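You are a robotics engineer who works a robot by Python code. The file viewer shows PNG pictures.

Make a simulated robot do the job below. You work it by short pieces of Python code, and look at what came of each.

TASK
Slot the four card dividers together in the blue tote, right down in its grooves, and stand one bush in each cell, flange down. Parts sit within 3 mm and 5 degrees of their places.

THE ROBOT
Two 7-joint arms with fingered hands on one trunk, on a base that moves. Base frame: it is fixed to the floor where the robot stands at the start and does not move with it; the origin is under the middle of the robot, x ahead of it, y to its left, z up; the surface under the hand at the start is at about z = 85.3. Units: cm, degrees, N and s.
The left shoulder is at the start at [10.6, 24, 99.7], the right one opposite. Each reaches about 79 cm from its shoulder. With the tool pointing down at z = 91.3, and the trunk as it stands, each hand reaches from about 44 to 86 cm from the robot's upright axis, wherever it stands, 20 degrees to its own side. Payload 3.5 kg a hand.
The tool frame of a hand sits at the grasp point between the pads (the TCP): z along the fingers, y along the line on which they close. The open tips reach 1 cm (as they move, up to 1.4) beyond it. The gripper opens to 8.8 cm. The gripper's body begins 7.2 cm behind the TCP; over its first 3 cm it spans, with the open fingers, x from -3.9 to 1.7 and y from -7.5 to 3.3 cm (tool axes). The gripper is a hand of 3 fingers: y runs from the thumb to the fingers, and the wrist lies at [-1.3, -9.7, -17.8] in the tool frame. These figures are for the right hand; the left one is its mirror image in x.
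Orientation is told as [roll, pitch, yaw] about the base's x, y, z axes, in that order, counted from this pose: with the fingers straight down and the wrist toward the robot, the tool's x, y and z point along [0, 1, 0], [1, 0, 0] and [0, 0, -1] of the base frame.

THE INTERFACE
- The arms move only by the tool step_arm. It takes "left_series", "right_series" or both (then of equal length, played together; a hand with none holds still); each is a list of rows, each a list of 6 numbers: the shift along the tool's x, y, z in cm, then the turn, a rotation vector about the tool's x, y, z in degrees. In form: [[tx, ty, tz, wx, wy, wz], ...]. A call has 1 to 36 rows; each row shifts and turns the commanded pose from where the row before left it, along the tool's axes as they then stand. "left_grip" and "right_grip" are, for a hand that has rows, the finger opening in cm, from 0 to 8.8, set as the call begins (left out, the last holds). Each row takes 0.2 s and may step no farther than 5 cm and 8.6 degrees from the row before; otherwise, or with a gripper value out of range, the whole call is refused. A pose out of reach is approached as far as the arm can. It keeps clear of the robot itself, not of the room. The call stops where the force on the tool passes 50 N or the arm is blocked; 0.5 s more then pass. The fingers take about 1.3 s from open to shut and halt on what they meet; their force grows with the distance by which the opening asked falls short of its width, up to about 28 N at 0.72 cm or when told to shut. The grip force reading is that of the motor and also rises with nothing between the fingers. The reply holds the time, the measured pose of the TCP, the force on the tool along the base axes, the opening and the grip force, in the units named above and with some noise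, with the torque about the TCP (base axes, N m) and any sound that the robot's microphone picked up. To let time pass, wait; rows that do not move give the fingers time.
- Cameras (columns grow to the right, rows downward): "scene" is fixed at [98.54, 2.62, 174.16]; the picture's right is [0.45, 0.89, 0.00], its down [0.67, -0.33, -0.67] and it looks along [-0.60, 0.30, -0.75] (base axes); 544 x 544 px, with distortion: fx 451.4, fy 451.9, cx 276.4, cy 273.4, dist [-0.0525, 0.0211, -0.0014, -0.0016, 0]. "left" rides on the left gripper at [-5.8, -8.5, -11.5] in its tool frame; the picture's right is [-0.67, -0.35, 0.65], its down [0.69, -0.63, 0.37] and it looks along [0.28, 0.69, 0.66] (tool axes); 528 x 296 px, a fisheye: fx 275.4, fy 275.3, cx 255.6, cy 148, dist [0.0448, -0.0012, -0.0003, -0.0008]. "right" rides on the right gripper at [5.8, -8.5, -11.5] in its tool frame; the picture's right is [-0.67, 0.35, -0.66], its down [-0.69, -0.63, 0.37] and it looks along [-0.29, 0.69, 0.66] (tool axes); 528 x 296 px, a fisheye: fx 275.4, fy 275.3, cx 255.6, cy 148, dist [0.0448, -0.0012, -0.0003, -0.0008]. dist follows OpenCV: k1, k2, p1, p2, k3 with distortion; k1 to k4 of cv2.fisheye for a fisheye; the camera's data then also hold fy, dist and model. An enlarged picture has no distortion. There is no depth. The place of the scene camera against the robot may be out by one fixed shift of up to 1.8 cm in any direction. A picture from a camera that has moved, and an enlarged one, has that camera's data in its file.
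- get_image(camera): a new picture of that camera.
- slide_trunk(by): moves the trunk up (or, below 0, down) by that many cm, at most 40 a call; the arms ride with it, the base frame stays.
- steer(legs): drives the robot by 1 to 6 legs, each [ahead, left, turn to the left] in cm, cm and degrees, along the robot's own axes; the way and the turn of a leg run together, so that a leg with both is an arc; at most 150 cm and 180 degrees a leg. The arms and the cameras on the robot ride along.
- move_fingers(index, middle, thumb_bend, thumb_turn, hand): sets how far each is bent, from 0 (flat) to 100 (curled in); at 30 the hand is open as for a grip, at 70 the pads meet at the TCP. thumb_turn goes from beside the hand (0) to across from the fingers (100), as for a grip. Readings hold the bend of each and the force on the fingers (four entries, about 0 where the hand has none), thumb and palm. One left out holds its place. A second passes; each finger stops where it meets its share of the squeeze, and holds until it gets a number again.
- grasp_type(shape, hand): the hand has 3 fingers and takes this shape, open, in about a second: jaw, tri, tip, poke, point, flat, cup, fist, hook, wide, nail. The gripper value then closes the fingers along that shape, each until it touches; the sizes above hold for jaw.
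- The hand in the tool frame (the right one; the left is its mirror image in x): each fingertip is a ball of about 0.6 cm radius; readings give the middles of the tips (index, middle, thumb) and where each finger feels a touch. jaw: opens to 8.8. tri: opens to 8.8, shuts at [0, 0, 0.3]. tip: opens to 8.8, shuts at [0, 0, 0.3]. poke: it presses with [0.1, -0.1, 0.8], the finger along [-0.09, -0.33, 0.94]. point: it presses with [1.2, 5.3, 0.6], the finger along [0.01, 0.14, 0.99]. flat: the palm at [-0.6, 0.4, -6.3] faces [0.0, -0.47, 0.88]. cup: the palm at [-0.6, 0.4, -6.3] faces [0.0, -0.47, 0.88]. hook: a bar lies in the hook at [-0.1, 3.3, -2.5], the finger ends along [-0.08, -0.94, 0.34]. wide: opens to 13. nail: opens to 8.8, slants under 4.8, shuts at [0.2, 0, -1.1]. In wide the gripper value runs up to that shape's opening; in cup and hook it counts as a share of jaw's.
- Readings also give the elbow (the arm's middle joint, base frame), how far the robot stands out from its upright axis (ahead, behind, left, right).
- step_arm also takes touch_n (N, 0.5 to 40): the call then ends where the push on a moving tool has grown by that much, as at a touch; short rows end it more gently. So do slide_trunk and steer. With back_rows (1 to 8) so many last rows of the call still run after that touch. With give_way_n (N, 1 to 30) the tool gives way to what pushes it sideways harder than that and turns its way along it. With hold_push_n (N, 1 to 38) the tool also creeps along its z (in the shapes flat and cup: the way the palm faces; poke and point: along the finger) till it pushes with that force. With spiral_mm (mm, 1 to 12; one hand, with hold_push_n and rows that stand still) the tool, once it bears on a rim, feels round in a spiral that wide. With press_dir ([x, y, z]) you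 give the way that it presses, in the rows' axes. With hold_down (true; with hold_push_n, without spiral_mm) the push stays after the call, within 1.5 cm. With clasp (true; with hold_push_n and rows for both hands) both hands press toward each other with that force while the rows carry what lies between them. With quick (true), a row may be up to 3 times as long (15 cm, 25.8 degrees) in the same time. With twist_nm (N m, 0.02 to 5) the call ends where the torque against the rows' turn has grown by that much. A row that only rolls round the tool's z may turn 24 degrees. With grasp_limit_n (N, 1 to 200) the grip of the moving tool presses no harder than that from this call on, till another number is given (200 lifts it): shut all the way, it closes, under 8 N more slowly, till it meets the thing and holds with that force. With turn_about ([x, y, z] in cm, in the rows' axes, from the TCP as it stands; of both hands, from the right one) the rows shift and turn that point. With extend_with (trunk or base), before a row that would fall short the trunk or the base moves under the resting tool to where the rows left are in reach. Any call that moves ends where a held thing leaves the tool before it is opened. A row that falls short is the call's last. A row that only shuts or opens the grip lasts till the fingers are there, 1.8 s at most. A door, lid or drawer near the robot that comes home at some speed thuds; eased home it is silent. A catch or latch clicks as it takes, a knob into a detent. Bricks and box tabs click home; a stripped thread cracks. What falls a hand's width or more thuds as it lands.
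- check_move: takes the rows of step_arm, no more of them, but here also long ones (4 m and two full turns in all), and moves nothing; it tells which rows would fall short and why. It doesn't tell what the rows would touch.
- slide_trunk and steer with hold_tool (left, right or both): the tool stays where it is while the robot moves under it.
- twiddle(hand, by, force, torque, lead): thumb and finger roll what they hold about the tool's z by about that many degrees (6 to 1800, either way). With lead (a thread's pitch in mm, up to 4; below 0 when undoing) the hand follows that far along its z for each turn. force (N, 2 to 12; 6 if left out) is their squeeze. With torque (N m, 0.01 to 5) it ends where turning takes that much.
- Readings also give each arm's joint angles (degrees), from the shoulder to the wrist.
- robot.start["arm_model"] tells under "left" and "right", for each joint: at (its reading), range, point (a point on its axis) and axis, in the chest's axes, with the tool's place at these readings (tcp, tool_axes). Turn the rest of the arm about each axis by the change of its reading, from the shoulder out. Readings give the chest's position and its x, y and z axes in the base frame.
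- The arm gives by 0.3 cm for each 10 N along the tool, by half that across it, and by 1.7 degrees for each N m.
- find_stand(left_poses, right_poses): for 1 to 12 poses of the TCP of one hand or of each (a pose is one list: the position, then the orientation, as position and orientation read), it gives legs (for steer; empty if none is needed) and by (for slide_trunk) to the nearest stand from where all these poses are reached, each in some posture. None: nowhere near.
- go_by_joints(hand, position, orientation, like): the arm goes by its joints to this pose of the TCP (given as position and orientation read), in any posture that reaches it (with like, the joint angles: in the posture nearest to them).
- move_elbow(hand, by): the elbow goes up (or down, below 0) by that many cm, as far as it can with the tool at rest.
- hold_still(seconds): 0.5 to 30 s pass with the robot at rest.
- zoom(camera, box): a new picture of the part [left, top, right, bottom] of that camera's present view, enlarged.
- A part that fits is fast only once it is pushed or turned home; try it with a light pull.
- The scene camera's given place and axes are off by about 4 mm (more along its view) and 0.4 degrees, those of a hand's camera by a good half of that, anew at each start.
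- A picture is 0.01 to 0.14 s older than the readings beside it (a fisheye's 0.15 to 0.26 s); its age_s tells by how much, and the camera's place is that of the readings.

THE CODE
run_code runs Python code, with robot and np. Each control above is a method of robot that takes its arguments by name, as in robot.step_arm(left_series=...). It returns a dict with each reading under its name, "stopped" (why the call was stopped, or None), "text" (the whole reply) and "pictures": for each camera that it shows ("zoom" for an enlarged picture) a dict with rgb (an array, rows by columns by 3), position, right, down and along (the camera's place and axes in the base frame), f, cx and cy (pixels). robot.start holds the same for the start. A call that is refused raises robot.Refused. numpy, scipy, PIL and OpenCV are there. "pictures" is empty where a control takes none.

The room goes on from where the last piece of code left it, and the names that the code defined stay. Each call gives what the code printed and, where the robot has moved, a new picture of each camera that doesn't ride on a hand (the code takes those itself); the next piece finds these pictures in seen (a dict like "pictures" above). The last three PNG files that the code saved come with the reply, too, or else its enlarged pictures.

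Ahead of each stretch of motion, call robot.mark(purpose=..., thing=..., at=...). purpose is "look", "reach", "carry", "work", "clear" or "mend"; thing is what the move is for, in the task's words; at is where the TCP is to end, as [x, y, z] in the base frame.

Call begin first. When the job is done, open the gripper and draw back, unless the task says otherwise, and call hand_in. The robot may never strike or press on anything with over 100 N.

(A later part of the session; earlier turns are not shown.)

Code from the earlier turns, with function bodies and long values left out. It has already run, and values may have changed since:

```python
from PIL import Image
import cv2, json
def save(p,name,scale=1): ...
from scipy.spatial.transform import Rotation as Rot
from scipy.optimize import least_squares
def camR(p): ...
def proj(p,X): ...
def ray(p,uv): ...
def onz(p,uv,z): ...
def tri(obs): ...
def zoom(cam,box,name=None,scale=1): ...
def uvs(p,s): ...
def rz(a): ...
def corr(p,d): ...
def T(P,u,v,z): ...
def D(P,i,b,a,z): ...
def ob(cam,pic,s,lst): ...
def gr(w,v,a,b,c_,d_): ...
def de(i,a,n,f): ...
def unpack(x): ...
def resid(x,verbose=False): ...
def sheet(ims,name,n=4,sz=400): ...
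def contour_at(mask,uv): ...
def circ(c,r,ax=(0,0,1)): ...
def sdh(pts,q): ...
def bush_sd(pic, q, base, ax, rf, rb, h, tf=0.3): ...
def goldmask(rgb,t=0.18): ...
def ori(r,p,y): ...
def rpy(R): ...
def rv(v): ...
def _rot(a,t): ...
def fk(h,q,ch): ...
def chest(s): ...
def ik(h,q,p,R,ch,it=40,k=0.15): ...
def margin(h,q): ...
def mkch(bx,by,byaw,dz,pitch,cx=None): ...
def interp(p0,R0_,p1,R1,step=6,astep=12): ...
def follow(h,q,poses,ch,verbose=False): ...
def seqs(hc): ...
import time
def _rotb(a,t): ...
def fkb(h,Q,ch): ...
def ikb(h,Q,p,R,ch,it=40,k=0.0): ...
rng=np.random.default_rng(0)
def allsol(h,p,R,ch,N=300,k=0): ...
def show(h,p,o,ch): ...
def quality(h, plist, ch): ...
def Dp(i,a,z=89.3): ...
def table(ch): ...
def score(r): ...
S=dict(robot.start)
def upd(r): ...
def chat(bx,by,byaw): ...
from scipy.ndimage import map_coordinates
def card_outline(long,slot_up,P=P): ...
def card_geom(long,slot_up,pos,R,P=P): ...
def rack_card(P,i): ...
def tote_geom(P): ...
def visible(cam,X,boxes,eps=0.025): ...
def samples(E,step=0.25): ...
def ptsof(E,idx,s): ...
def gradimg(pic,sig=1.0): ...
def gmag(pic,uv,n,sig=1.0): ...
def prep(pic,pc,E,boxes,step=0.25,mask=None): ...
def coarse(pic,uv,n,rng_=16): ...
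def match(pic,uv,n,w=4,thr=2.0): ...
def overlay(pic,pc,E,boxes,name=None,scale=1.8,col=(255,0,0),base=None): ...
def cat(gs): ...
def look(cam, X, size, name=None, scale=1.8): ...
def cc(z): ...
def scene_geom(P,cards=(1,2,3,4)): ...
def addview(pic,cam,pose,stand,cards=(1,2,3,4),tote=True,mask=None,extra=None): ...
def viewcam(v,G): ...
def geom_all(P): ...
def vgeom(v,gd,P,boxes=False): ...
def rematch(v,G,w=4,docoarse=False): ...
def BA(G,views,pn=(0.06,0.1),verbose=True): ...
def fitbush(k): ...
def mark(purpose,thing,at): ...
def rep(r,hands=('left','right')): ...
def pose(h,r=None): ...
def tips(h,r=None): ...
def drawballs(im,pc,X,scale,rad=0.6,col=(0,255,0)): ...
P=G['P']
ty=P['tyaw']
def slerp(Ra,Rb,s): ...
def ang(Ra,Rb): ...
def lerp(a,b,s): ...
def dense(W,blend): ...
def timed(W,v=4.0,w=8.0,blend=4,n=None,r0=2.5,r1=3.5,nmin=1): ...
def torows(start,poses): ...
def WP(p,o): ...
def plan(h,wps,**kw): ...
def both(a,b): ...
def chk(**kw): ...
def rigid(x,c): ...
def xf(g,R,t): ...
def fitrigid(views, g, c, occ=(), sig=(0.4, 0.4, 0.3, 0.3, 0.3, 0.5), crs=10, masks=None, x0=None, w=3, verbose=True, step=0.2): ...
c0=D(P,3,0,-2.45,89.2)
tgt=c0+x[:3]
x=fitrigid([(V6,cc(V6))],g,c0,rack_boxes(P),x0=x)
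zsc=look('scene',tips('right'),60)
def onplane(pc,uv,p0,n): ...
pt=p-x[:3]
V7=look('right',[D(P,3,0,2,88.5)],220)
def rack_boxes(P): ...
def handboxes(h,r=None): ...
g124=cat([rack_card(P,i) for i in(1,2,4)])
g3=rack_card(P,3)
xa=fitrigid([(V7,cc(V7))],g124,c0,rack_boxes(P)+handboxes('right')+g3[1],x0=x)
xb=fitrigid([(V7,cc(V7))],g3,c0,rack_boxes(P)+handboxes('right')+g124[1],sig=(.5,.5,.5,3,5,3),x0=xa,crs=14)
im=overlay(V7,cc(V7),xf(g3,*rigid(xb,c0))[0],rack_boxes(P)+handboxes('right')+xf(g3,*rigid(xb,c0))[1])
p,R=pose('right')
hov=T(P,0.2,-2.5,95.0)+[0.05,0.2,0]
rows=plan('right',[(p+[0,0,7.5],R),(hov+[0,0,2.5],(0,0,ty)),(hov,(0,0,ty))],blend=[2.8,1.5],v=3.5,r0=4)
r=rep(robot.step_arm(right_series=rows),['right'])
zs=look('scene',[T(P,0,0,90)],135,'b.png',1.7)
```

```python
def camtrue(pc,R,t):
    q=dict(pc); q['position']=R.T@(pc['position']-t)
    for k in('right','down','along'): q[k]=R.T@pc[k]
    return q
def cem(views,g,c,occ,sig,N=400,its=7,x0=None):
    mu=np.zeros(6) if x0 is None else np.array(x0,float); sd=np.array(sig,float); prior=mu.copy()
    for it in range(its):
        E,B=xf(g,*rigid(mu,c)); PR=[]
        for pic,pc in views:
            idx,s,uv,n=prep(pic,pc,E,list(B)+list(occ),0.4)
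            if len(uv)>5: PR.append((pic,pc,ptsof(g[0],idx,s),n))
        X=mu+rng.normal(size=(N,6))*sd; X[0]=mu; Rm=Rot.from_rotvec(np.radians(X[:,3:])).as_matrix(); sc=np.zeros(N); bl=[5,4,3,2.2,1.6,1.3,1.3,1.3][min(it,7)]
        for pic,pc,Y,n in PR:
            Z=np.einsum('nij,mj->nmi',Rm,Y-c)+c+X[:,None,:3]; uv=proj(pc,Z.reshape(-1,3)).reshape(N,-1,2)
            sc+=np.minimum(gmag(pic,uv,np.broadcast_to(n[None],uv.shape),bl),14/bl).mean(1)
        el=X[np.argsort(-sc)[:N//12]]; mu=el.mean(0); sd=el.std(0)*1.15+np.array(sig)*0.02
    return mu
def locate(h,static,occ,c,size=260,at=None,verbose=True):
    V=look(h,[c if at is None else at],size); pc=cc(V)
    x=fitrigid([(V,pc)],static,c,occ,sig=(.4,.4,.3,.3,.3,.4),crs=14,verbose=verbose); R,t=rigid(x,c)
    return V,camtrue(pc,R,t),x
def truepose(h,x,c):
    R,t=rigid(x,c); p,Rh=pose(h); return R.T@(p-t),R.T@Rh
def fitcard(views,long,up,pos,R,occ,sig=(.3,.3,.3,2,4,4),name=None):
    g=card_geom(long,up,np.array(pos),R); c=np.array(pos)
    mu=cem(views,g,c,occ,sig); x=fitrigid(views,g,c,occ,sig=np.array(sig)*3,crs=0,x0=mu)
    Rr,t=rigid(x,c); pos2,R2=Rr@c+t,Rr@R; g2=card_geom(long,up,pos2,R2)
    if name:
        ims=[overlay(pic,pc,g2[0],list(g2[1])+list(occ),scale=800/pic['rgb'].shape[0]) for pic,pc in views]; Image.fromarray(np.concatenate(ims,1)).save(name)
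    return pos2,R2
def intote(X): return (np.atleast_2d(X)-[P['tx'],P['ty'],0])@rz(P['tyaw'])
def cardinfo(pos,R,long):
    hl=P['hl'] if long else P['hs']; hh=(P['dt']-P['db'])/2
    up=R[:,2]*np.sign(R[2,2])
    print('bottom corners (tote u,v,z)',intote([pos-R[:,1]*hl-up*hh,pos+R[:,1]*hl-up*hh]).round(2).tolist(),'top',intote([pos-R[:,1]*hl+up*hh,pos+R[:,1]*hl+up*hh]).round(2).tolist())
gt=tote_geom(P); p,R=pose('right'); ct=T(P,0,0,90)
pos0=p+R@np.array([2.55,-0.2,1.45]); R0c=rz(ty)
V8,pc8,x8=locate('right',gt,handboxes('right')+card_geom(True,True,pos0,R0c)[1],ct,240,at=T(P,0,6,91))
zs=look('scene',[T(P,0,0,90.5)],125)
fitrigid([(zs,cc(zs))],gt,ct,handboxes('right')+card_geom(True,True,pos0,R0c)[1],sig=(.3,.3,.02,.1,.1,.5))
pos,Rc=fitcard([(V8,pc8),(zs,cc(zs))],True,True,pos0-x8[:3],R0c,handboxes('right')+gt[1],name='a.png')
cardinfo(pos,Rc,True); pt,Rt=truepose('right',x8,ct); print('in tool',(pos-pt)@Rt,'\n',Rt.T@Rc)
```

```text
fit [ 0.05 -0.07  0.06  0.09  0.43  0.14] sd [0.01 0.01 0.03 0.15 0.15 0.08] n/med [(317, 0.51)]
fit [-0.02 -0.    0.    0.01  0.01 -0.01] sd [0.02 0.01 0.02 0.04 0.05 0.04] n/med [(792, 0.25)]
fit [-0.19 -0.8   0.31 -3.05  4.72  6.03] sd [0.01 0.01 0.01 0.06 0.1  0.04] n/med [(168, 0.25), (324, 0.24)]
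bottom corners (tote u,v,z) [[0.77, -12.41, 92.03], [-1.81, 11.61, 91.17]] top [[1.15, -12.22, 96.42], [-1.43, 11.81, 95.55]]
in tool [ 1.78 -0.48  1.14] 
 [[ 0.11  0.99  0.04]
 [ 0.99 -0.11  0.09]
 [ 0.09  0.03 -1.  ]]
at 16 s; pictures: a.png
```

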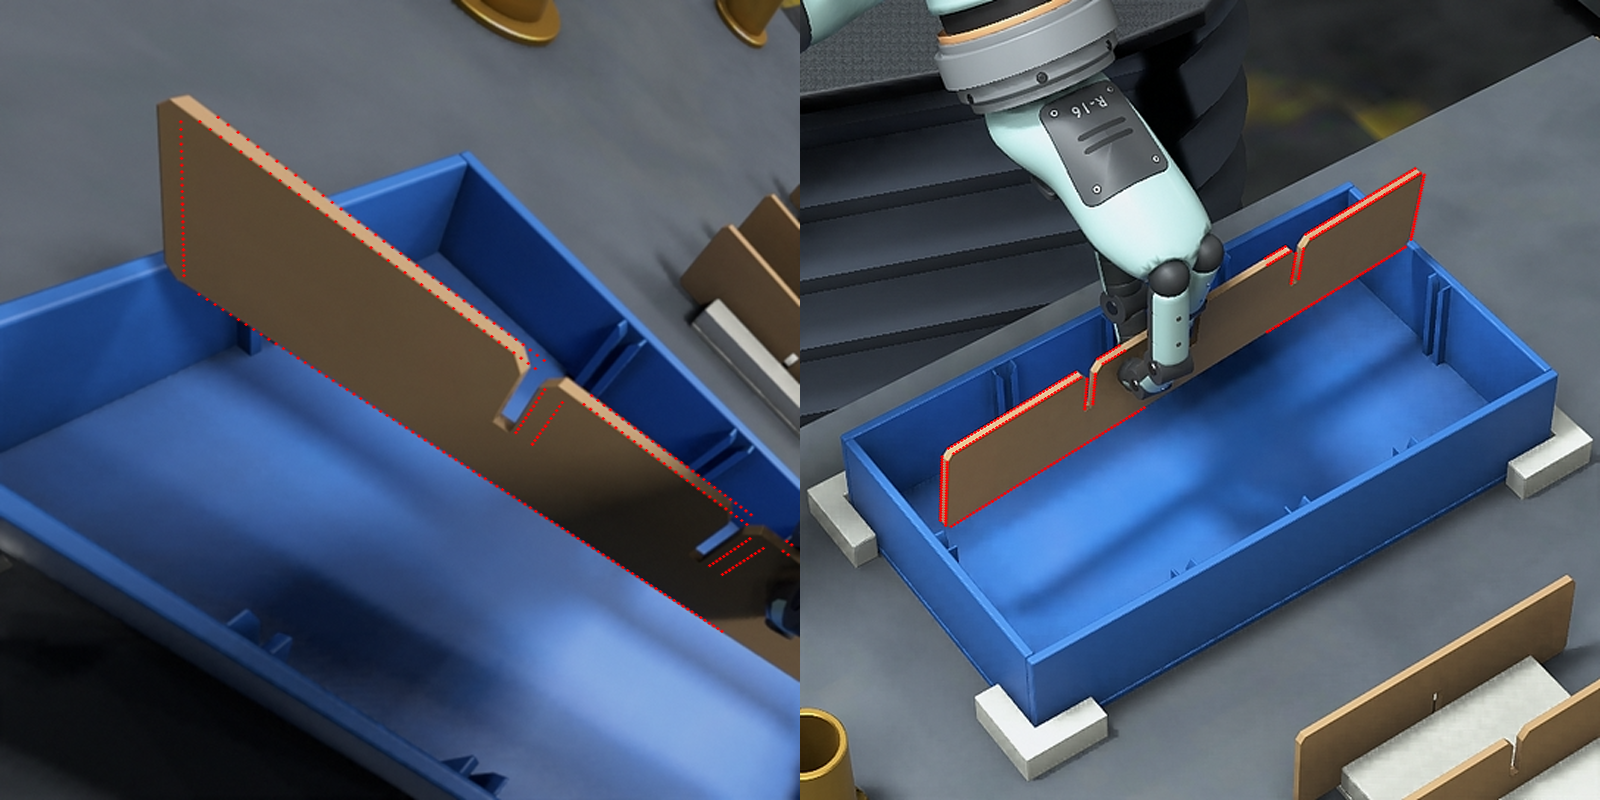

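```python
def cardDT(pic):
    a=cv2.GaussianBlur(pic['rgb'].astype(np.float32),(0,0),0.8); m=((a[...,0]-a[...,2])>0.10*(a[...,0]+a[...,2])+2).astype(np.uint8)
    m=cv2.morphologyEx(m,cv2.MORPH_OPEN,np.ones((3,3),np.uint8)); e=cv2.morphologyEx(m,cv2.MORPH_GRADIENT,np.ones((3,3),np.uint8))
    return cv2.distanceTransform(1-e,cv2.DIST_L2,5)
def dtfit(views,g,c,occ,sig,x0=None,starts=14):
    DT=[cardDT(pic) for pic,pc in views]; sig=np.array(sig,float); x=np.zeros(6) if x0 is None else np.array(x0)
    ln=np.linalg.norm(g[0][:,1]-g[0][:,0],axis=1)
    for rnd in range(2):
        E,B=xf(g,*rigid(x,c)); PR=[]
        for (pic,pc),dt in zip(views,DT):
            idx,s,uv,n=prep(pic,pc,E,list(B)+list(occ),0.3)
            if len(uv)>5: PR.append((dt,pc,ptsof(g[0],idx,s),np.where(ln[idx]<4.2,1.5,1.0)))
        def f(x):
            R,t=rigid(x,c); r=[]
            for dt,pc,X,w in PR:
                uv=proj(pc,X@R.T+t); d=map_coordinates(dt,[uv[:,1],uv[:,0]],order=1,mode='nearest'); r.append(w*np.sqrt(np.log1p((d/5)**2)))
            return np.r_[np.concatenate(r),x/sig*0.7]
        sols=[least_squares(f,x+(rng.normal(size=6)*sig*0.6 if k else 0),max_nfev=25,diff_step=None,x_scale=sig) for k in range(starts if rnd==0 else 3)]
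        x=min(sols,key=lambda s:s.cost).x
    return x
def fitcard(views,long,up,pos,R,occ,sig=(.3,.3,.3,2,4,4),name=None):
    g=card_geom(long,up,np.array(pos),R); c=np.array(pos)
    mu=dtfit(views,g,c,occ,sig); x=fitrigid(views,g,c,occ,sig=np.array(sig)*3,crs=0,x0=mu,w=4); x=fitrigid(views,g,c,occ,sig=np.array(sig)*3,crs=0,x0=x,verbose=False)
    Rr,t=rigid(x,c); pos2,R2=Rr@c+t,Rr@R; g2=card_geom(long,up,pos2,R2)
    if name:
        ims=[]
        for pic,pc in views:
            sc=800/pic['rgb'].shape[0]; im=overlay(pic,pc,g2[0],list(g2[1])+list(occ),scale=sc); overlay(pic,pc,gt[0],list(g2[1])+list(occ)+list(gt[1]),scale=sc,col=(255,255,0),base=im); ims.append(im)
        Image.fromarray(np.concatenate(ims,1)).save(name)
    return pos2,R2
V8,pc8,x8=locate('right',gt,handboxes('right')+card_geom(True,True,pos,Rc)[1],ct,296,at=T(P,0,6,91))
pos,Rc=fitcard([(V8,pc8),(zs,cc(zs))],True,True,pos0-x8[:3],R0c,handboxes('right')+gt[1],name='a.png')
cardinfo(pos,Rc,True); pt,Rt=truepose('right',x8,ct); print('in tool',(pos-pt)@Rt,'\n',Rt.T@Rc)
```

```text
fit [-0.02  0.33  0.04 -0.03  0.21  0.04] sd [0.   0.01 0.01 0.1  0.11 0.04] n/med [(604, 0.5)]
fit [-0.27 -0.41  0.28 -3.09  4.89  6.02] sd [0.01 0.01 0.01 0.07 0.1  0.04] n/med [(220, 0.26), (324, 0.24)]
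bottom corners (tote u,v,z) [[0.75, -12.42, 92.03], [-1.83, 11.6, 91.15]] top [[1.15, -12.22, 96.41], [-1.44, 11.81, 95.53]]
in tool [ 2.18 -0.51  1.17] 
 [[ 0.11  0.99  0.05]
 [ 0.99 -0.11  0.09]
 [ 0.09  0.04 -1.  ]]
at 16 s; pictures: a.png
```

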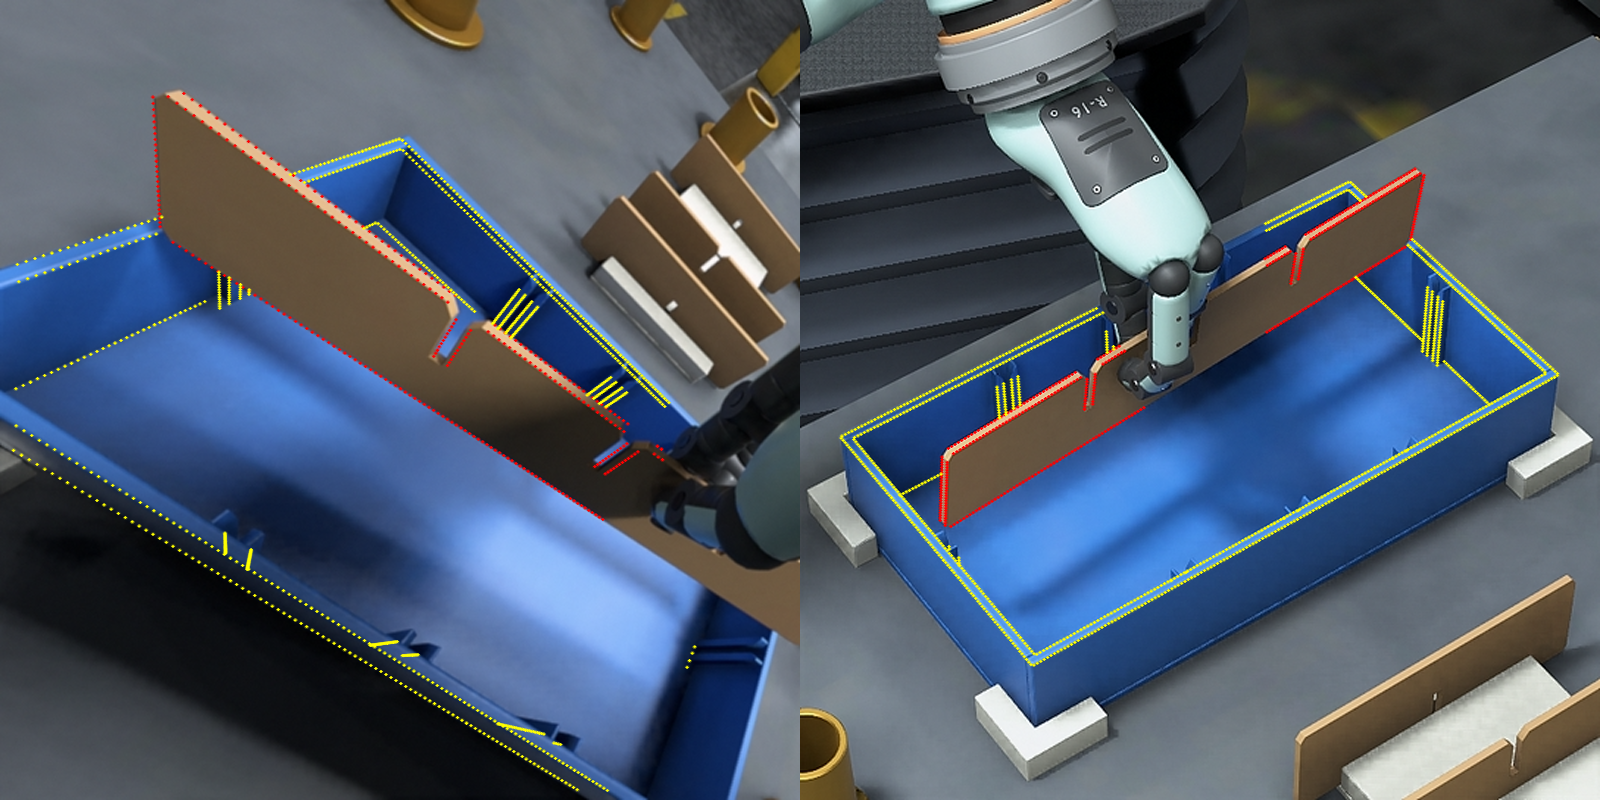

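```python
def gridsearch(pic,pc,g,occ,rg=(0.7,0.7,0.5),step=0.1):
    idx,s,uv,n=prep(pic,pc,g[0],list(g[1])+list(occ),0.4); X=ptsof(g[0],idx,s)
    k=max(1,len(X)//350); X,uv,n=X[::k],uv[::k],n[::k]
    J=np.stack([(proj(pc,X+0.05*e)-proj(pc,X-0.05*e))/0.1 for e in np.eye(3)],2); Jn=np.einsum('mi,mij->mj',n,J)
    o=np.arange(-60,60.1,0.5); prof=np.minimum(gmag(pic,uv[:,None]+o[None,:,None]*n[:,None],np.broadcast_to(n[:,None],(len(uv),len(o),2)),1.5),6)
    gs=np.stack(np.meshgrid(*[np.arange(-a,a+1e-6,step*0.6) for a in rg],indexing='ij'),-1).reshape(-1,3)
    j=np.clip(np.round((gs@Jn.T+60)*2).astype(int),0,len(o)-1); sc=prof[np.arange(len(X))[None],j].mean(1)
    return gs[sc.argmax()]
def locate(h,static,occ,c,size=296,at=None,verbose=True):
    V=look(h,[c if at is None else at],size); pc=cc(V); t0=gridsearch(V,pc,static,occ)
    x=fitrigid([(V,pc)],static,c,occ,sig=(.4,.4,.3,.3,.3,.4),crs=0,x0=np.r_[t0,0,0,0],verbose=verbose); R,t=rigid(x,c)
    return V,camtrue(pc,R,t),x
stat=cat([gt]+[rack_card(P,i) for i in(1,2,4)])
V8,pc8,x8=locate('right',stat,handboxes('right')+card_geom(True,True,pos,Rc)[1]+rack_boxes(P),ct,296,at=T(P,0,6,91))
pos,Rc=fitcard([(V8,pc8),(zs,cc(zs))],True,True,pos,Rc,handboxes('right')+gt[1],name='a.png')
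cardinfo(pos,Rc,True); pt,Rt=truepose('right',x8,ct); print('in tool',(pos-pt)@Rt,'\n',Rt.T@Rc)
```

```text
fit [-0.01  0.28  0.11  0.13 -0.03  0.07] sd [0.   0.01 0.01 0.09 0.05 0.03] n/med [(1086, 0.83)]
fit [-0.01 -0.   -0.01 -0.02  0.01  0.01] sd [0.01 0.01 0.01 0.07 0.1  0.04] n/med [(212, 0.25), (324, 0.25)]
bottom corners (tote u,v,z) [[0.75, -12.42, 92.02], [-1.85, 11.6, 91.14]] top [[1.15, -12.21, 96.41], [-1.45, 11.81, 95.52]]
in tool [ 2.13 -0.53  1.11] 
 [[ 0.11  0.99  0.04]
 [ 0.99 -0.11  0.08]
 [ 0.09  0.04 -1.  ]]
at 16 s; pictures: a.png
```

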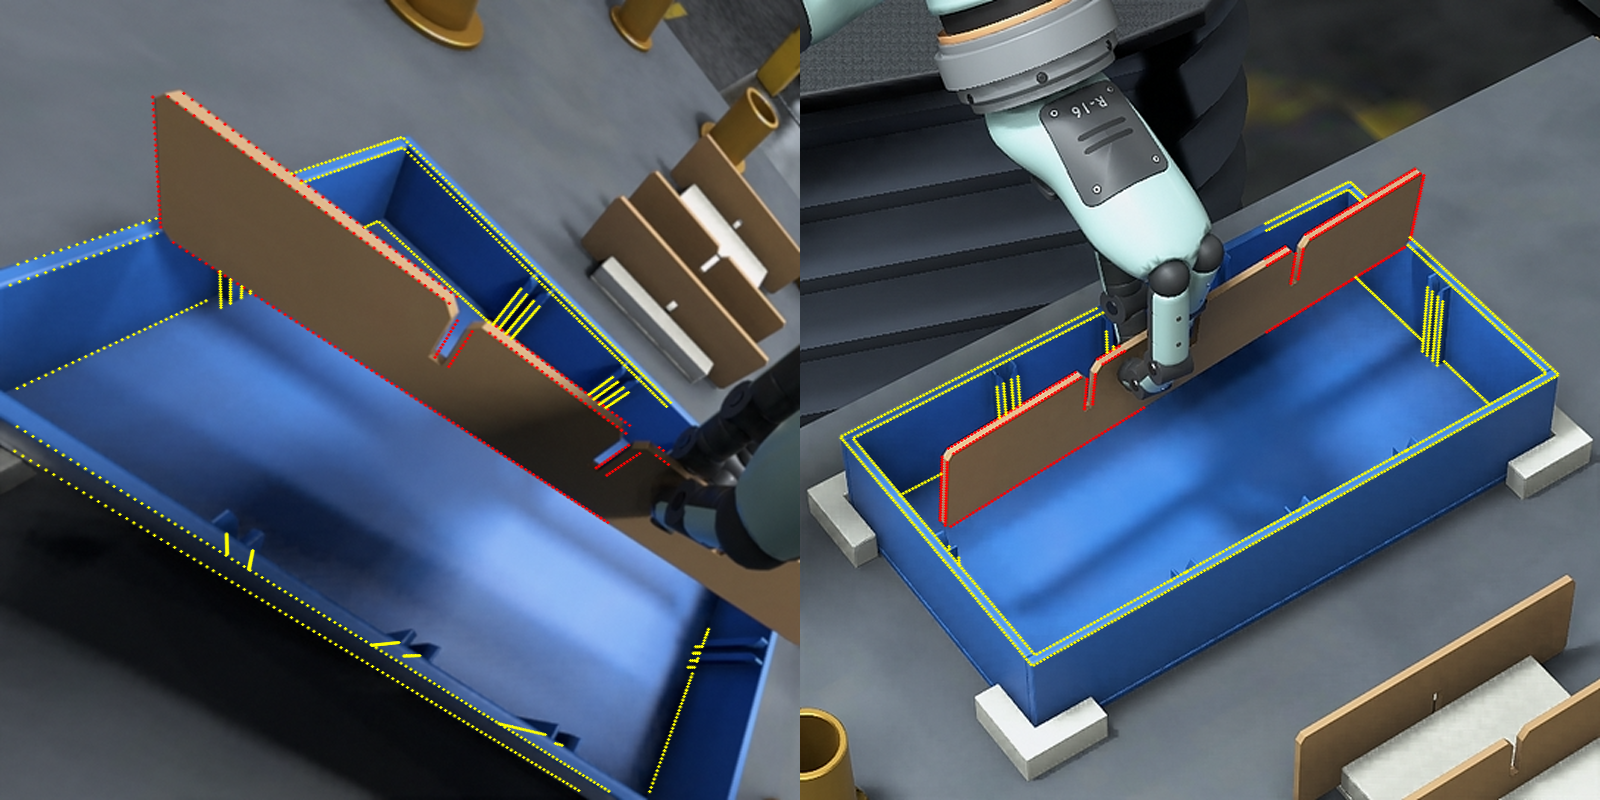

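```python
print({k:(v if k!='rgb' else v.shape) for k,v in V8.items() if isinstance(k,str)})
raw=robot.get_image(camera='right')['pictures']['right']; raw['cam']='right'
print(raw['position'],raw['along'],pose('right'))
occ=handboxes('right')+card_geom(True,True,pos,Rc)[1]+rack_boxes(P)
pcr=camtrue(cc(raw),*rigid(x8,ct))
im=overlay(raw,pcr,stat[0],list(stat[1])+occ,scale=2.5,col=(255,255,0)); overlay(raw,pcr,card_geom(True,True,pos,Rc)[0],occ,'a.png',scale=2.5,base=im)
Vn=look('right',[T(P,-6,3,90)],110); overlay(Vn,camtrue(cc(Vn),*rigid(x8,ct)),stat[0],list(stat[1])+occ,'b.png',col=(255,255,0));
```

```text
{'position': array([ 20.82,  38.97, 106.53]), 'right': array([ 0.44, -0.61,  0.65]), 'down': array([-0.53, -0.77, -0.36]), 'along': array([ 0.72, -0.18, -0.67]), 'f': 318.5, 'cx': 466.0, 'cy': 263.8, 'age_s': 0.231, 'rgb': (528, 528, 3), 'cam': 'right'}
[ 20.82  38.97 106.53] [ 0.72 -0.18 -0.67] (array([29.84, 34.5 , 94.99]), array([[-0.14,  0.99, -0.01],
       [ 0.99,  0.14, -0.  ],
       [ 0.  , -0.01, -1.  ]]))
at 16 s; pictures: a.png, b.png
```

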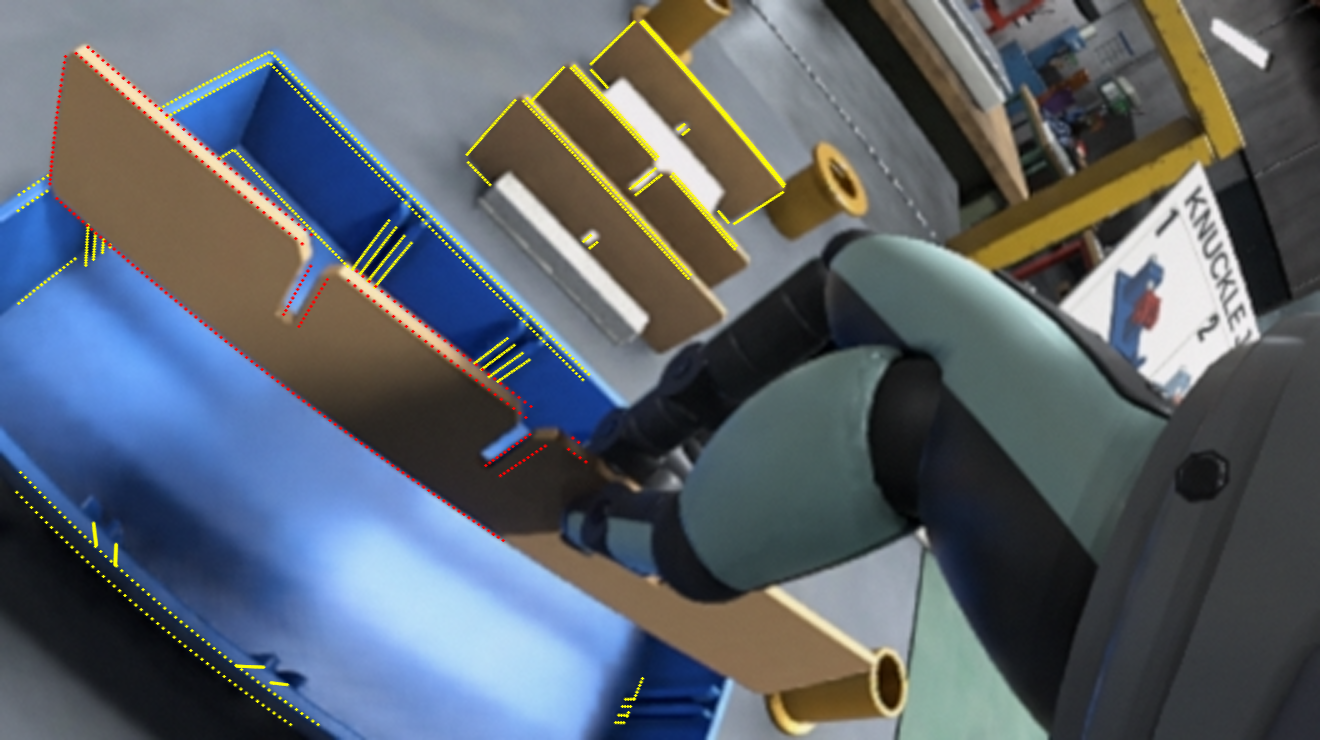

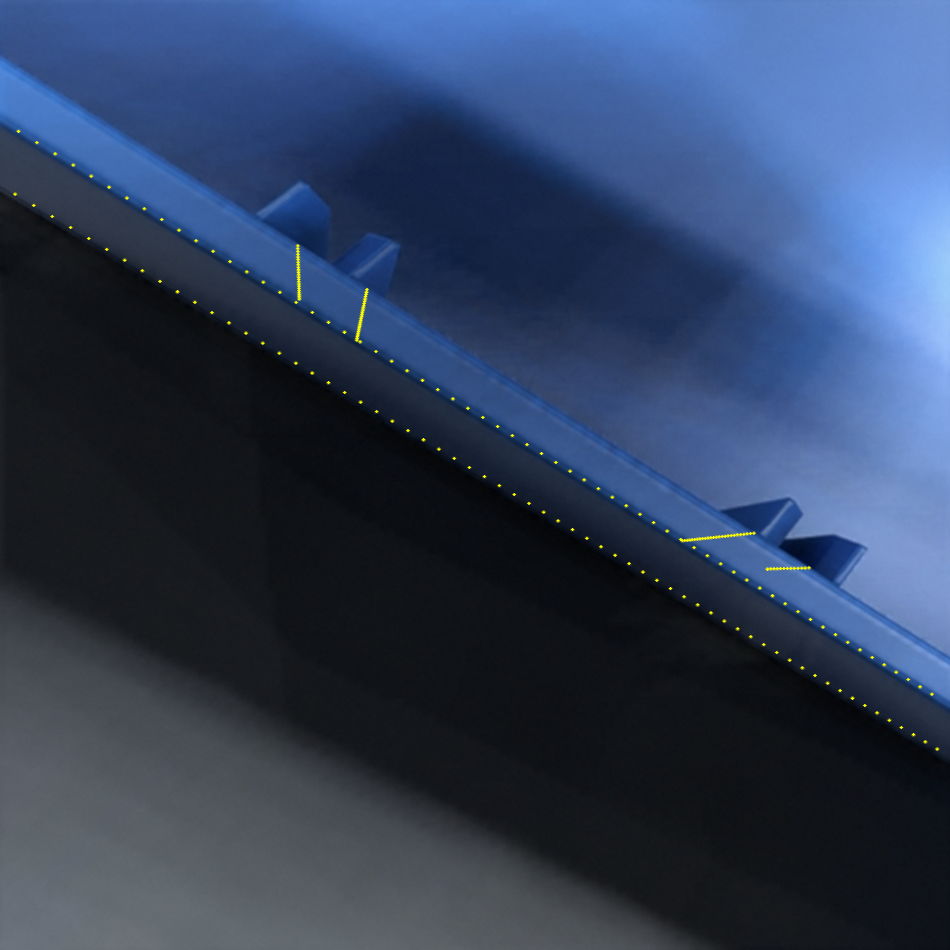

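```python
def search6(pic,pc,g,occ,c,sig=(.4,.4,.3,.5,.5,.5),N=30000):
    idx,s,uv,n=prep(pic,pc,g[0],list(g[1])+list(occ),0.4); X=ptsof(g[0],idx,s)
    k=max(1,len(X)//400); X,uv,n=X[::k],uv[::k],n[::k]; sig=np.array(sig)
    def pj(x): R,t=rigid(x,c); return proj(pc,X@R.T+t)
    Jn=np.stack([((pj(0.05*e)-pj(-0.05*e))*n).sum(1)/0.1 for e in np.eye(6)],1).astype(np.float32)
    o=np.arange(-60,60.1,0.5); raw_=gmag(pic,uv[:,None]+o[None,:,None]*n[:,None],np.broadcast_to(n[:,None],(len(uv),len(o),2)),1.2); raw_=np.minimum(raw_,5)
    from scipy.ndimage import gaussian_filter1d
    pop=(rng.normal(size=(N,6))*sig).astype(np.float32); ar=np.arange(len(X))[None]
    for it,bl in enumerate([3,2.5,2,1.5,1,0.7,0.5,0.5]):
        prof=gaussian_filter1d(raw_,bl*2,axis=1); j=np.clip(np.round((pop@Jn.T+60)*2).astype(np.int32),0,len(o)-1); sc=prof[ar,j].mean(1)-0.01*((pop/sig)**2).sum(1)
        el=pop[np.argsort(-sc)[:max(30,300//(it+1))]]
        if it==7: return el[0].astype(float)
        a=el[rng.integers(len(el),size=6000)]; pop=np.r_[el,a+0.4*(el[rng.integers(len(el),size=6000)]-el[rng.integers(len(el),size=6000)])+rng.normal(size=(6000,6))*sig*0.03].astype(np.float32)
def locate(h,static,occ,c,size=296,at=None,verbose=True):
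    V=look(h,[c if at is None else at],size); pc=cc(V); x0=search6(V,pc,static,occ,c)
    x=fitrigid([(V,pc)],static,c,occ,sig=(.4,.4,.3,.6,.6,.6),crs=0,x0=x0,verbose=verbose,w=2); R,t=rigid(x,c)
    return V,camtrue(pc,R,t),x
t0=time.time()
V8,pc8,x8=locate('right',stat,occ,ct,296,at=T(P,2,2,91)); print(time.time()-t0)
pos,Rc=fitcard([(V8,pc8),(zs,cc(zs))],True,True,pos,Rc,handboxes('right')+gt[1],name='a.png')
cardinfo(pos,Rc,True); pt,Rt=truepose('right',x8,ct); print('in tool',(pos-pt)@Rt,'\n',Rt.T@Rc, pt,rpy(Rt))
```

```text
fit [ 0.34  0.37  0.08 -0.03  0.36  0.02] sd [0.   0.01 0.01 0.07 0.04 0.03] n/med [(1113, 0.49)]
3.825068473815918
fit [-0.26  0.12 -0.29  0.02  0.32 -0.06] sd [0.01 0.01 0.01 0.07 0.11 0.04] n/med [(238, 0.25), (322, 0.25)]
bottom corners (tote u,v,z) [[0.49, -12.26, 91.72], [-2.08, 11.77, 90.87]] top [[0.91, -12.06, 96.1], [-1.66, 11.97, 95.25]]
in tool [ 2.33 -0.39  1.42] 
 [[ 0.11  0.99  0.05]
 [ 0.99 -0.11  0.09]
 [ 0.1   0.03 -0.99]] [29.47 34.13 94.91] [-0.02  0.04  8.08]
at 16 s; pictures: a.png
```

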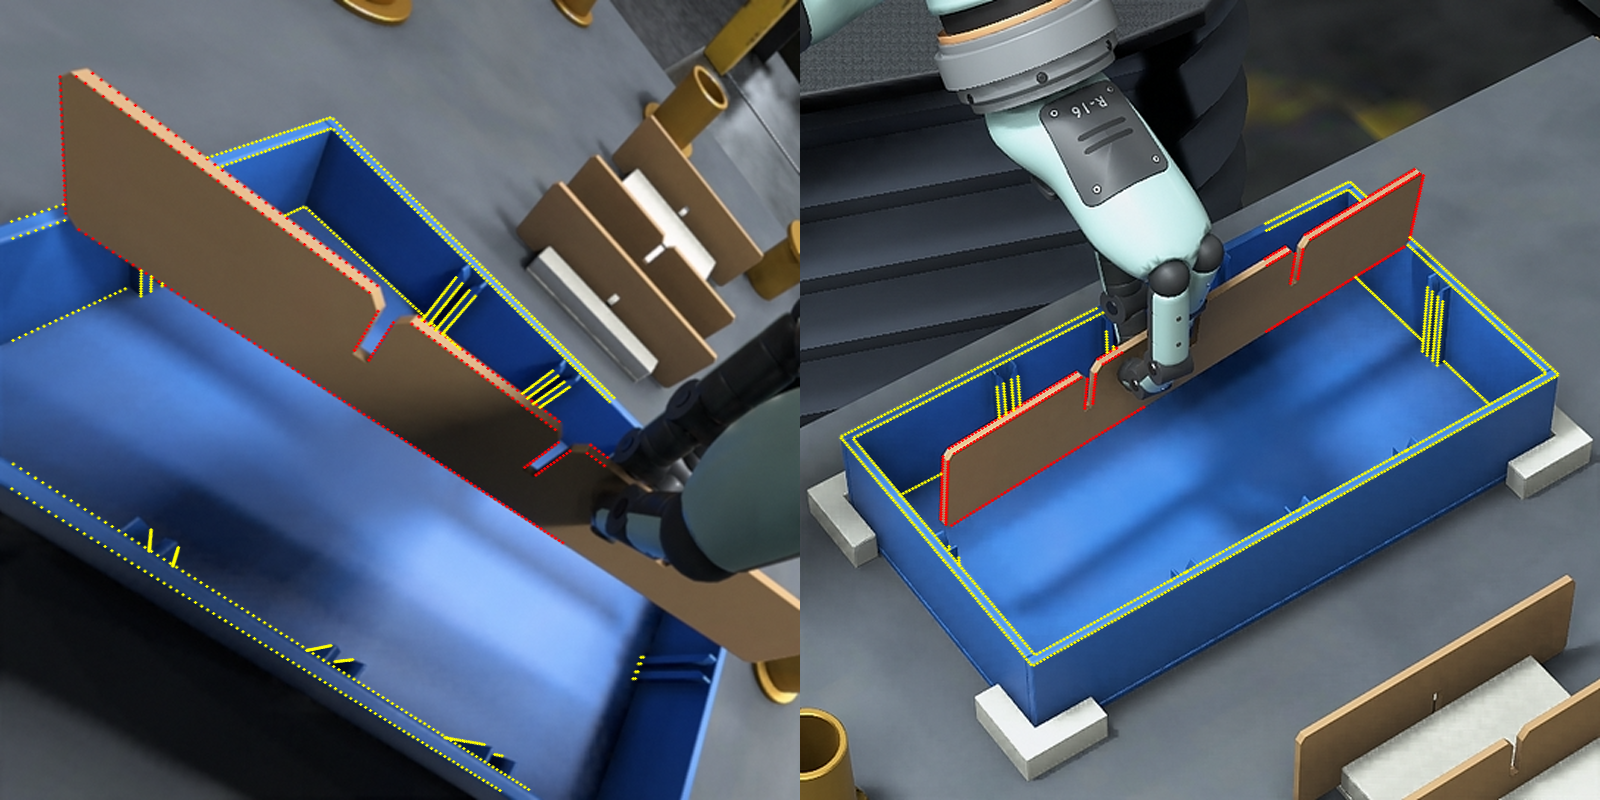

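```python
occ=handboxes('right')+card_geom(True,True,pos,Rc)[1]+rack_boxes(P)
for nm,at,sz in[('a',T(P,0,12,88),100),('b',T(P,6.5,3,89),120),('c',D(P,2,0,0,88),120)]:
    Vn=look('right',[at],sz); overlay(Vn,camtrue(cc(Vn),*rigid(x8,ct)),stat[0],list(stat[1])+occ,nm+'.png',col=(255,255,0)); globals()['Vn'+nm]=Vn
```

```text
at 16 s; pictures: a.png, b.png, c.png
```

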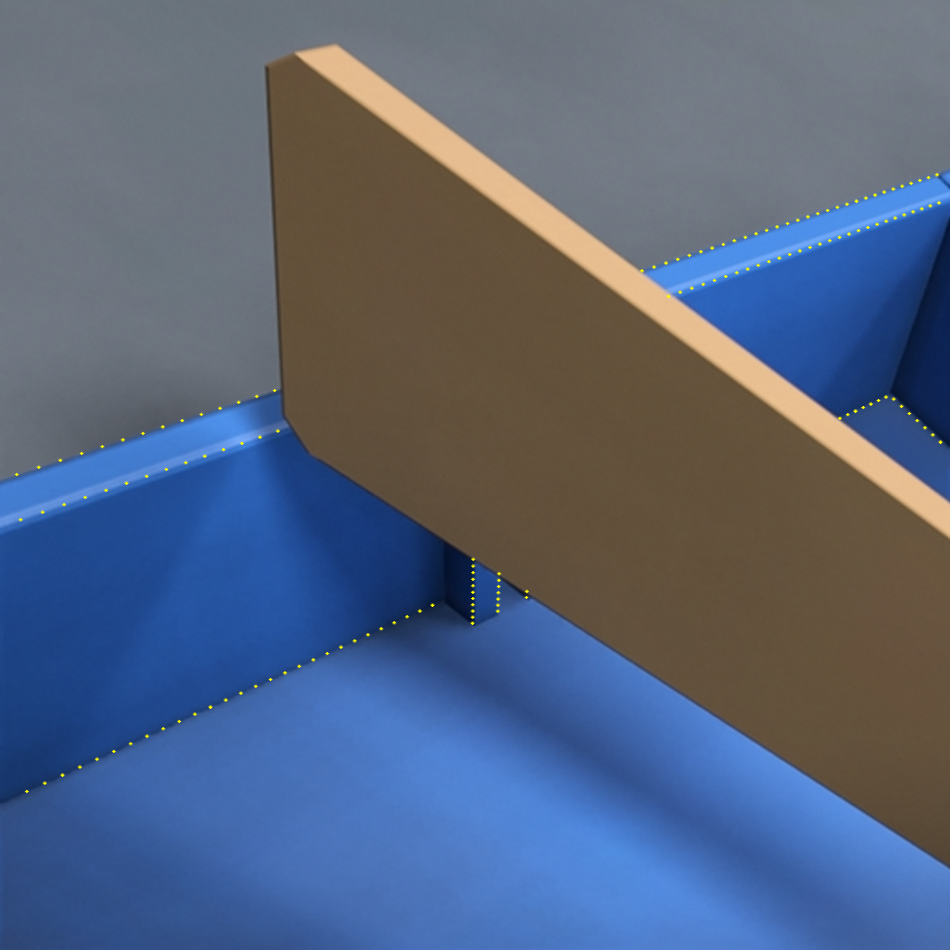

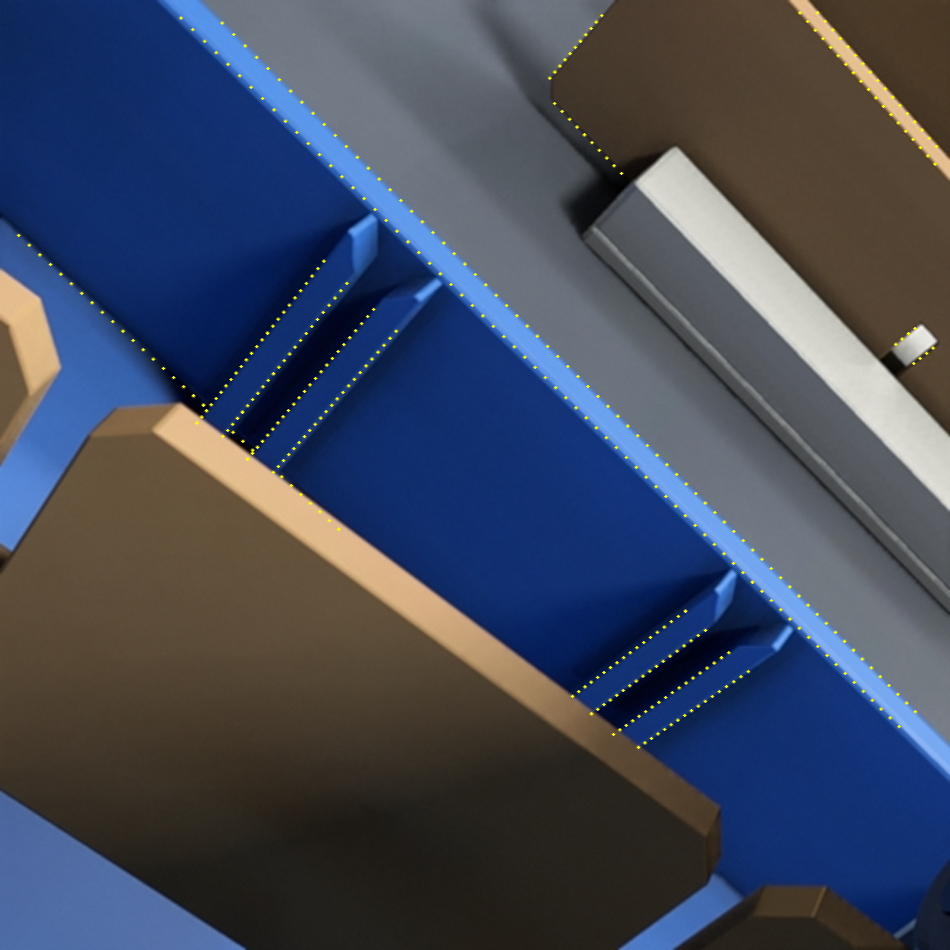

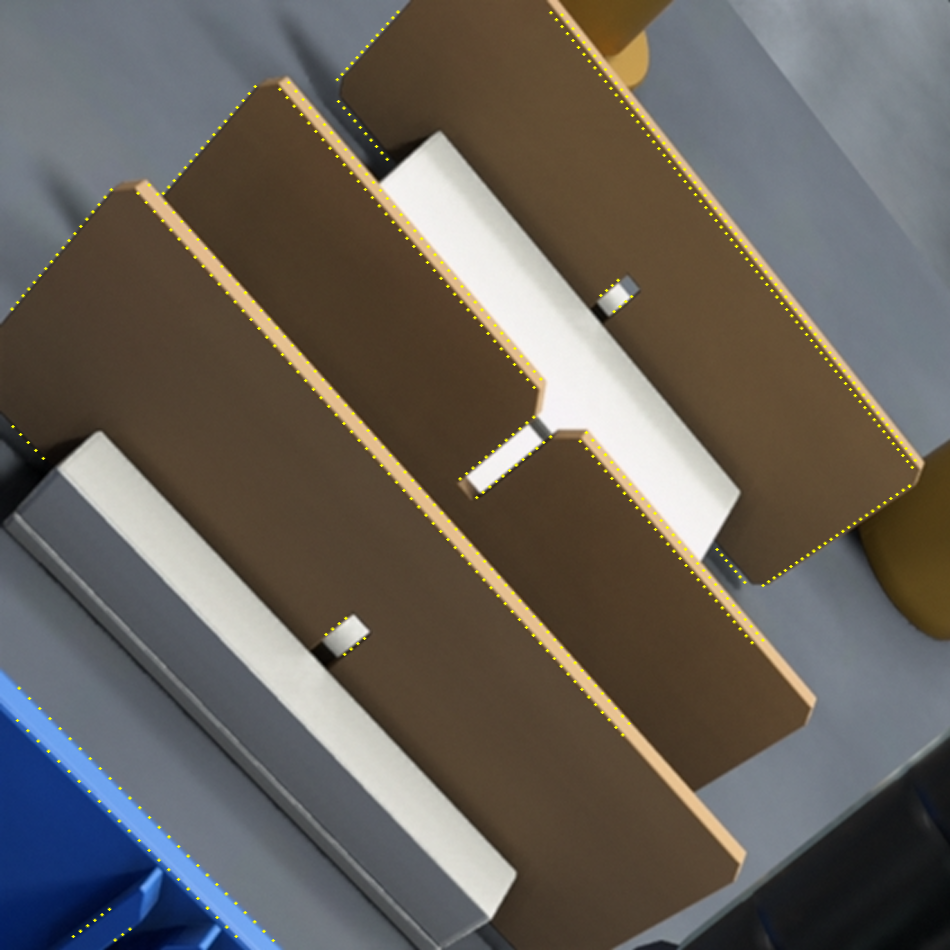

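```python
def planT(st,wps,**kw):
    ps=timed([st]+[WP(*w) for w in wps],**kw); rows=torows(st,ps); a=np.array(rows)
    assert np.linalg.norm(a[:,:3],axis=1).max()<5 and np.linalg.norm(a[:,3:],axis=1).max()<8.6
    return rows
def toolfor(pt,Rt,pos,Rc,pos2,Rc2):
    M=Rc2@Rc.T; return pos2+M@(pt-pos),M@Rt
HH=(P['dt']-P['db'])/2
tp,tR=toolfor(pt,Rt,pos,Rc,T(P,0,0,90.6+HH),rz(ty)); print(tp,rpy(tR))
rows=planT((pt,Rt),[(tp,tR)],v=1,w=4,r0=2,r1=2); print(len(rows),chk(right_series=rows))
mark('carry','long card divider',tp-[0,0,5])
r=rep(robot.step_arm(right_series=rows),['right'])
pos,Rc=T(P,0,0,90.6+HH),rz(ty)
def survey(h,long,up,pos,Rc,stat,extra=(),at=None,sig=(.2,.2,.2,1.5,2,1.5),name='a.png',ssz=125):
    occ=handboxes(h)+card_geom(long,up,pos,Rc)[1]+rack_boxes(P)+list(extra)
    V,pc,x=locate(h,stat,occ,ct,296,at=at); zs=look('scene',[T(P,0,0,90.5)] if long else [pos],ssz)
    pos,Rc=fitcard([(V,pc),(zs,cc(zs))],long,up,pos,Rc,handboxes(h)+list(stat[1])+list(extra),sig=sig,name=name)
    cardinfo(pos,Rc,long); pt,Rt=truepose(h,x,ct); print('in tool',(pos-pt)@Rt,'axes',(Rt.T@Rc).T.round(3).tolist(),'true tool',pt,rpy(Rt))
    return pos,Rc,pt,Rt
pos,Rc,pt,Rt=survey('right',True,True,pos,Rc,stat,at=T(P,2,2,91))
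```

```text
[29.66 34.23 94.15] [ 2.62 -5.44  1.94]
5 True
t 17.7 stopped: None
right pos [30.11, 34.45, 94.25] ori [2.6, -5.1, 2.2] F [-0.3, 0.5, -1.6] T [0.04, -0.01, -0.03] w 0.0 gf 18.0
   tips [[0.59, 0.22, 0.37], [-0.98, 0.35, 0.3], [0.06, -0.71, 0.21]] ff [12.6, 5.5, 0.0, 0.0, 18.2, 0.0] q [62.6, 21.0, -78.4, 125.0, 61.2, -123.5, 134.8] elbow [21.31, 3.44, 108.36]
  * right_touch : [[0.54, -0.04, 0.32], [-0.91, 0.02, 0.31], [0.04, -0.33, 0.27]]
  * right joints allow a turn about the tool's z of : [20.0, -80.0]
fit [ 0.5   0.42  0.18 -0.01  0.28 -0.01] sd [0.   0.01 0.01 0.08 0.04 0.03] n/med [(1054, 0.49)]
fit [-0.13 -0.06 -0.13 -0.19  0.26  0.09] sd [0.01 0.01 0.01 0.06 0.11 0.04] n/med [(249, 0.25), (343, 0.25)]
bottom corners (tote u,v,z) [[-0.13, -12.13, 90.51], [-0.17, 12.05, 90.44]] top [[-0.11, -12.12, 94.91], [-0.15, 12.06, 94.85]]
in tool [ 2.48 -0.43  1.48] axes [[0.105, 0.989, 0.103], [0.993, -0.109, 0.037], [0.048, 0.098, -0.994]] true tool [29.59 34.03 94.07] [ 2.59 -5.38  2.21]
at 18 s; pictures: scene, a.png
```

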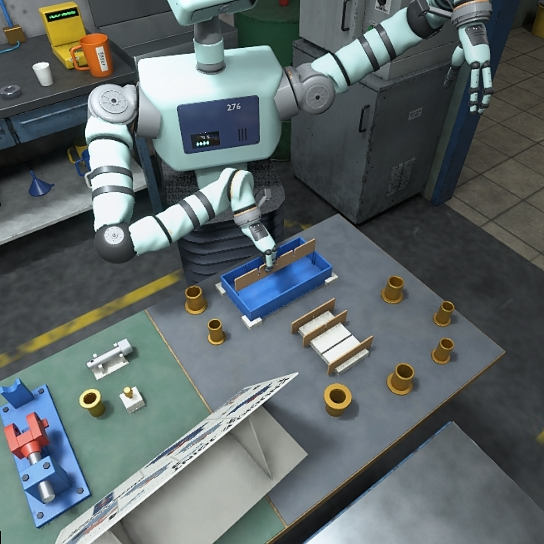

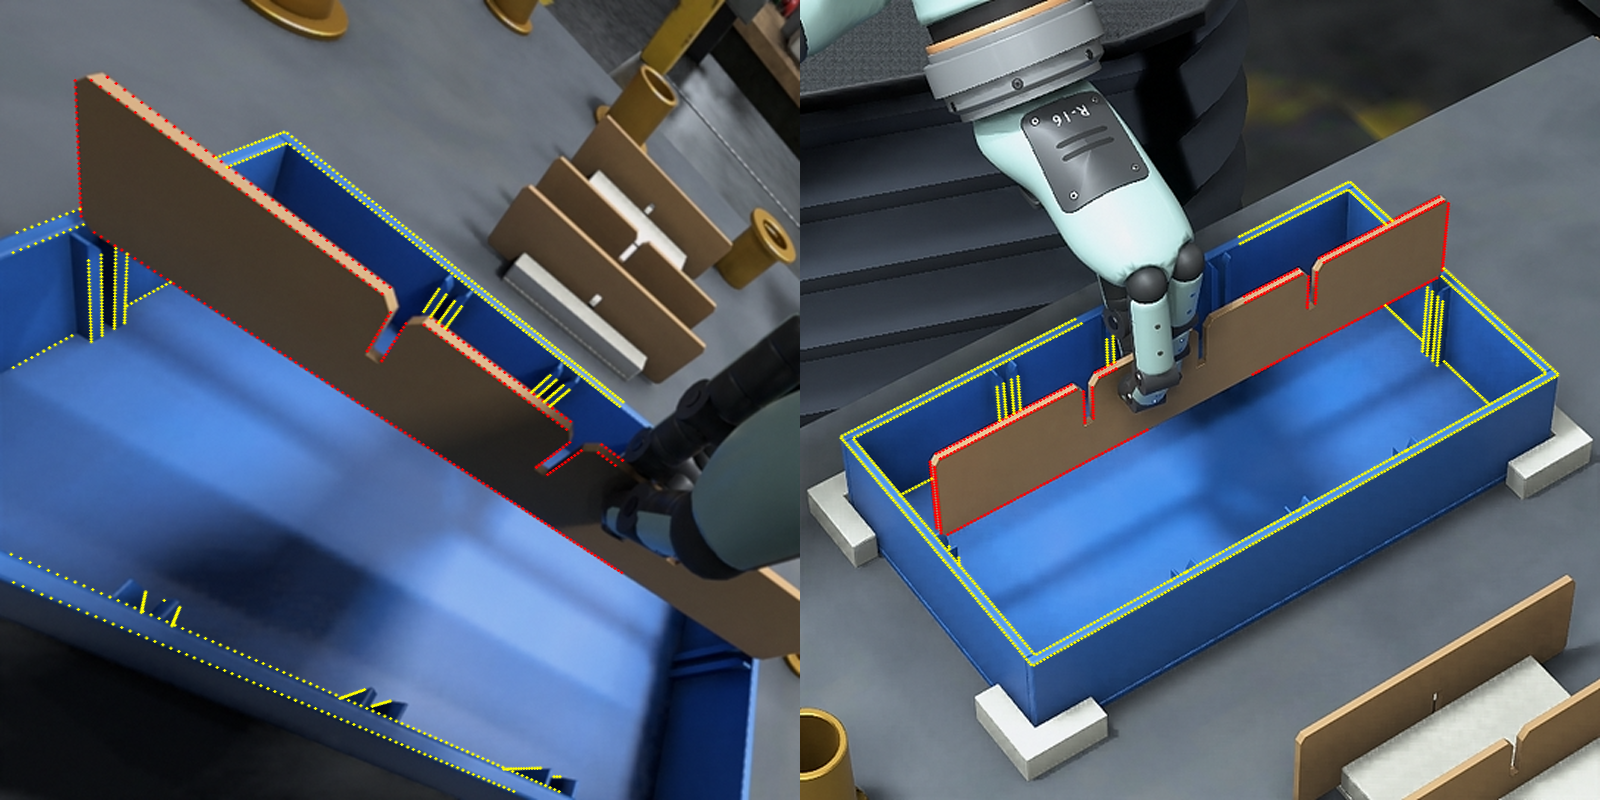

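```python
def insert_rows(pt,Rt,pos,Rc,tpos,tR,zfloor,over=0.3):
    z0=pos[2]; zs_=[z0-0.15]; zend=zfloor+HH-over
    while zs_[-1]>zend+1e-6: zs_.append(max(zend,zs_[-1]-(0.3 if len(zs_)<3 else 0.5 if zs_[-1]>zend+over+0.6 else 0.2)))
    return torows((pt,Rt),[toolfor(pt,Rt,pos,Rc,np.r_[tpos[:2],z],tR) for z in zs_])
rows=insert_rows(pt,Rt,pos,Rc,T(P,0,0,0),rz(ty),P['fl']); print(len(rows),np.array(rows).sum(0),chk(right_series=rows))
mark('work','long card divider',pose('right')[0]-[0,0,4.9])
r=rep(robot.step_arm(right_series=rows,touch_n=6),['right'])
dz=r['right_position'][2]-94.25
pos,Rc,pt,Rt=survey('right',True,True,T(P,0,0,max(pos[2]+dz,P['fl']+HH)),rz(ty),stat,at=T(P,2,2,90))
```

```text
14 [-0.2  -0.38  5.15 -0.26  0.17  0.1 ] True
t 21.1 stopped: stopped in row 14 (right hand): the force on the tool changed by as much as was asked; the commanded pose now lies on the row's line, as far along as the tool got
right pos [30.16, 34.61, 89.26] ori [2.6, -5.7, 1.6] F [-0.5, -1.1, 2.1] T [-0.02, 0.0, 0.0] w 0.0 gf 17.6
   tips [[0.59, 0.22, 0.37], [-0.98, 0.35, 0.3], [0.06, -0.71, 0.21]] ff [12.6, 6.4, 0.0, 0.0, 18.8, 0.1] q [59.8, 20.5, -85.0, 119.6, 49.8, -114.5, 132.8] elbow [20.36, 3.6, 106.88]
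  * right_touch : [[0.49, -0.03, 0.25], [-0.97, 0.1, 0.26], [0.03, -0.41, 0.23]]
  * right joints allow a turn about the tool's z of : [40.0, -150.0]
  * stopped in row 14 (right hand) : the force on the tool changed by as much as was asked; the commanded pose now lies on the row's line, as far along as the tool got
fit [ 0.36  0.59  0.15 -0.    0.38 -0.24] sd [0.01 0.01 0.02 0.07 0.04 0.04] n/med [(888, 0.52)]
fit [ 0.01 -0.02  0.   -0.24  0.88  0.16] sd [0.01 0.01 0.01 0.07 0.12 0.05] n/med [(203, 0.49), (278, 0.27)]
bottom corners (tote u,v,z) [[0.0, -12.12, 85.63], [-0.06, 12.06, 85.59]] top [[0.07, -12.11, 90.03], [0.01, 12.07, 90.0]]
in tool [ 2.52 -0.54  1.36] axes [[0.111, 0.986, 0.126], [0.993, -0.116, 0.034], [0.048, 0.121, -0.991]] true tool [29.82 34.02 89.11] [ 2.59 -6.08  1.84]
at 21 s; pictures: scene, a.png
```

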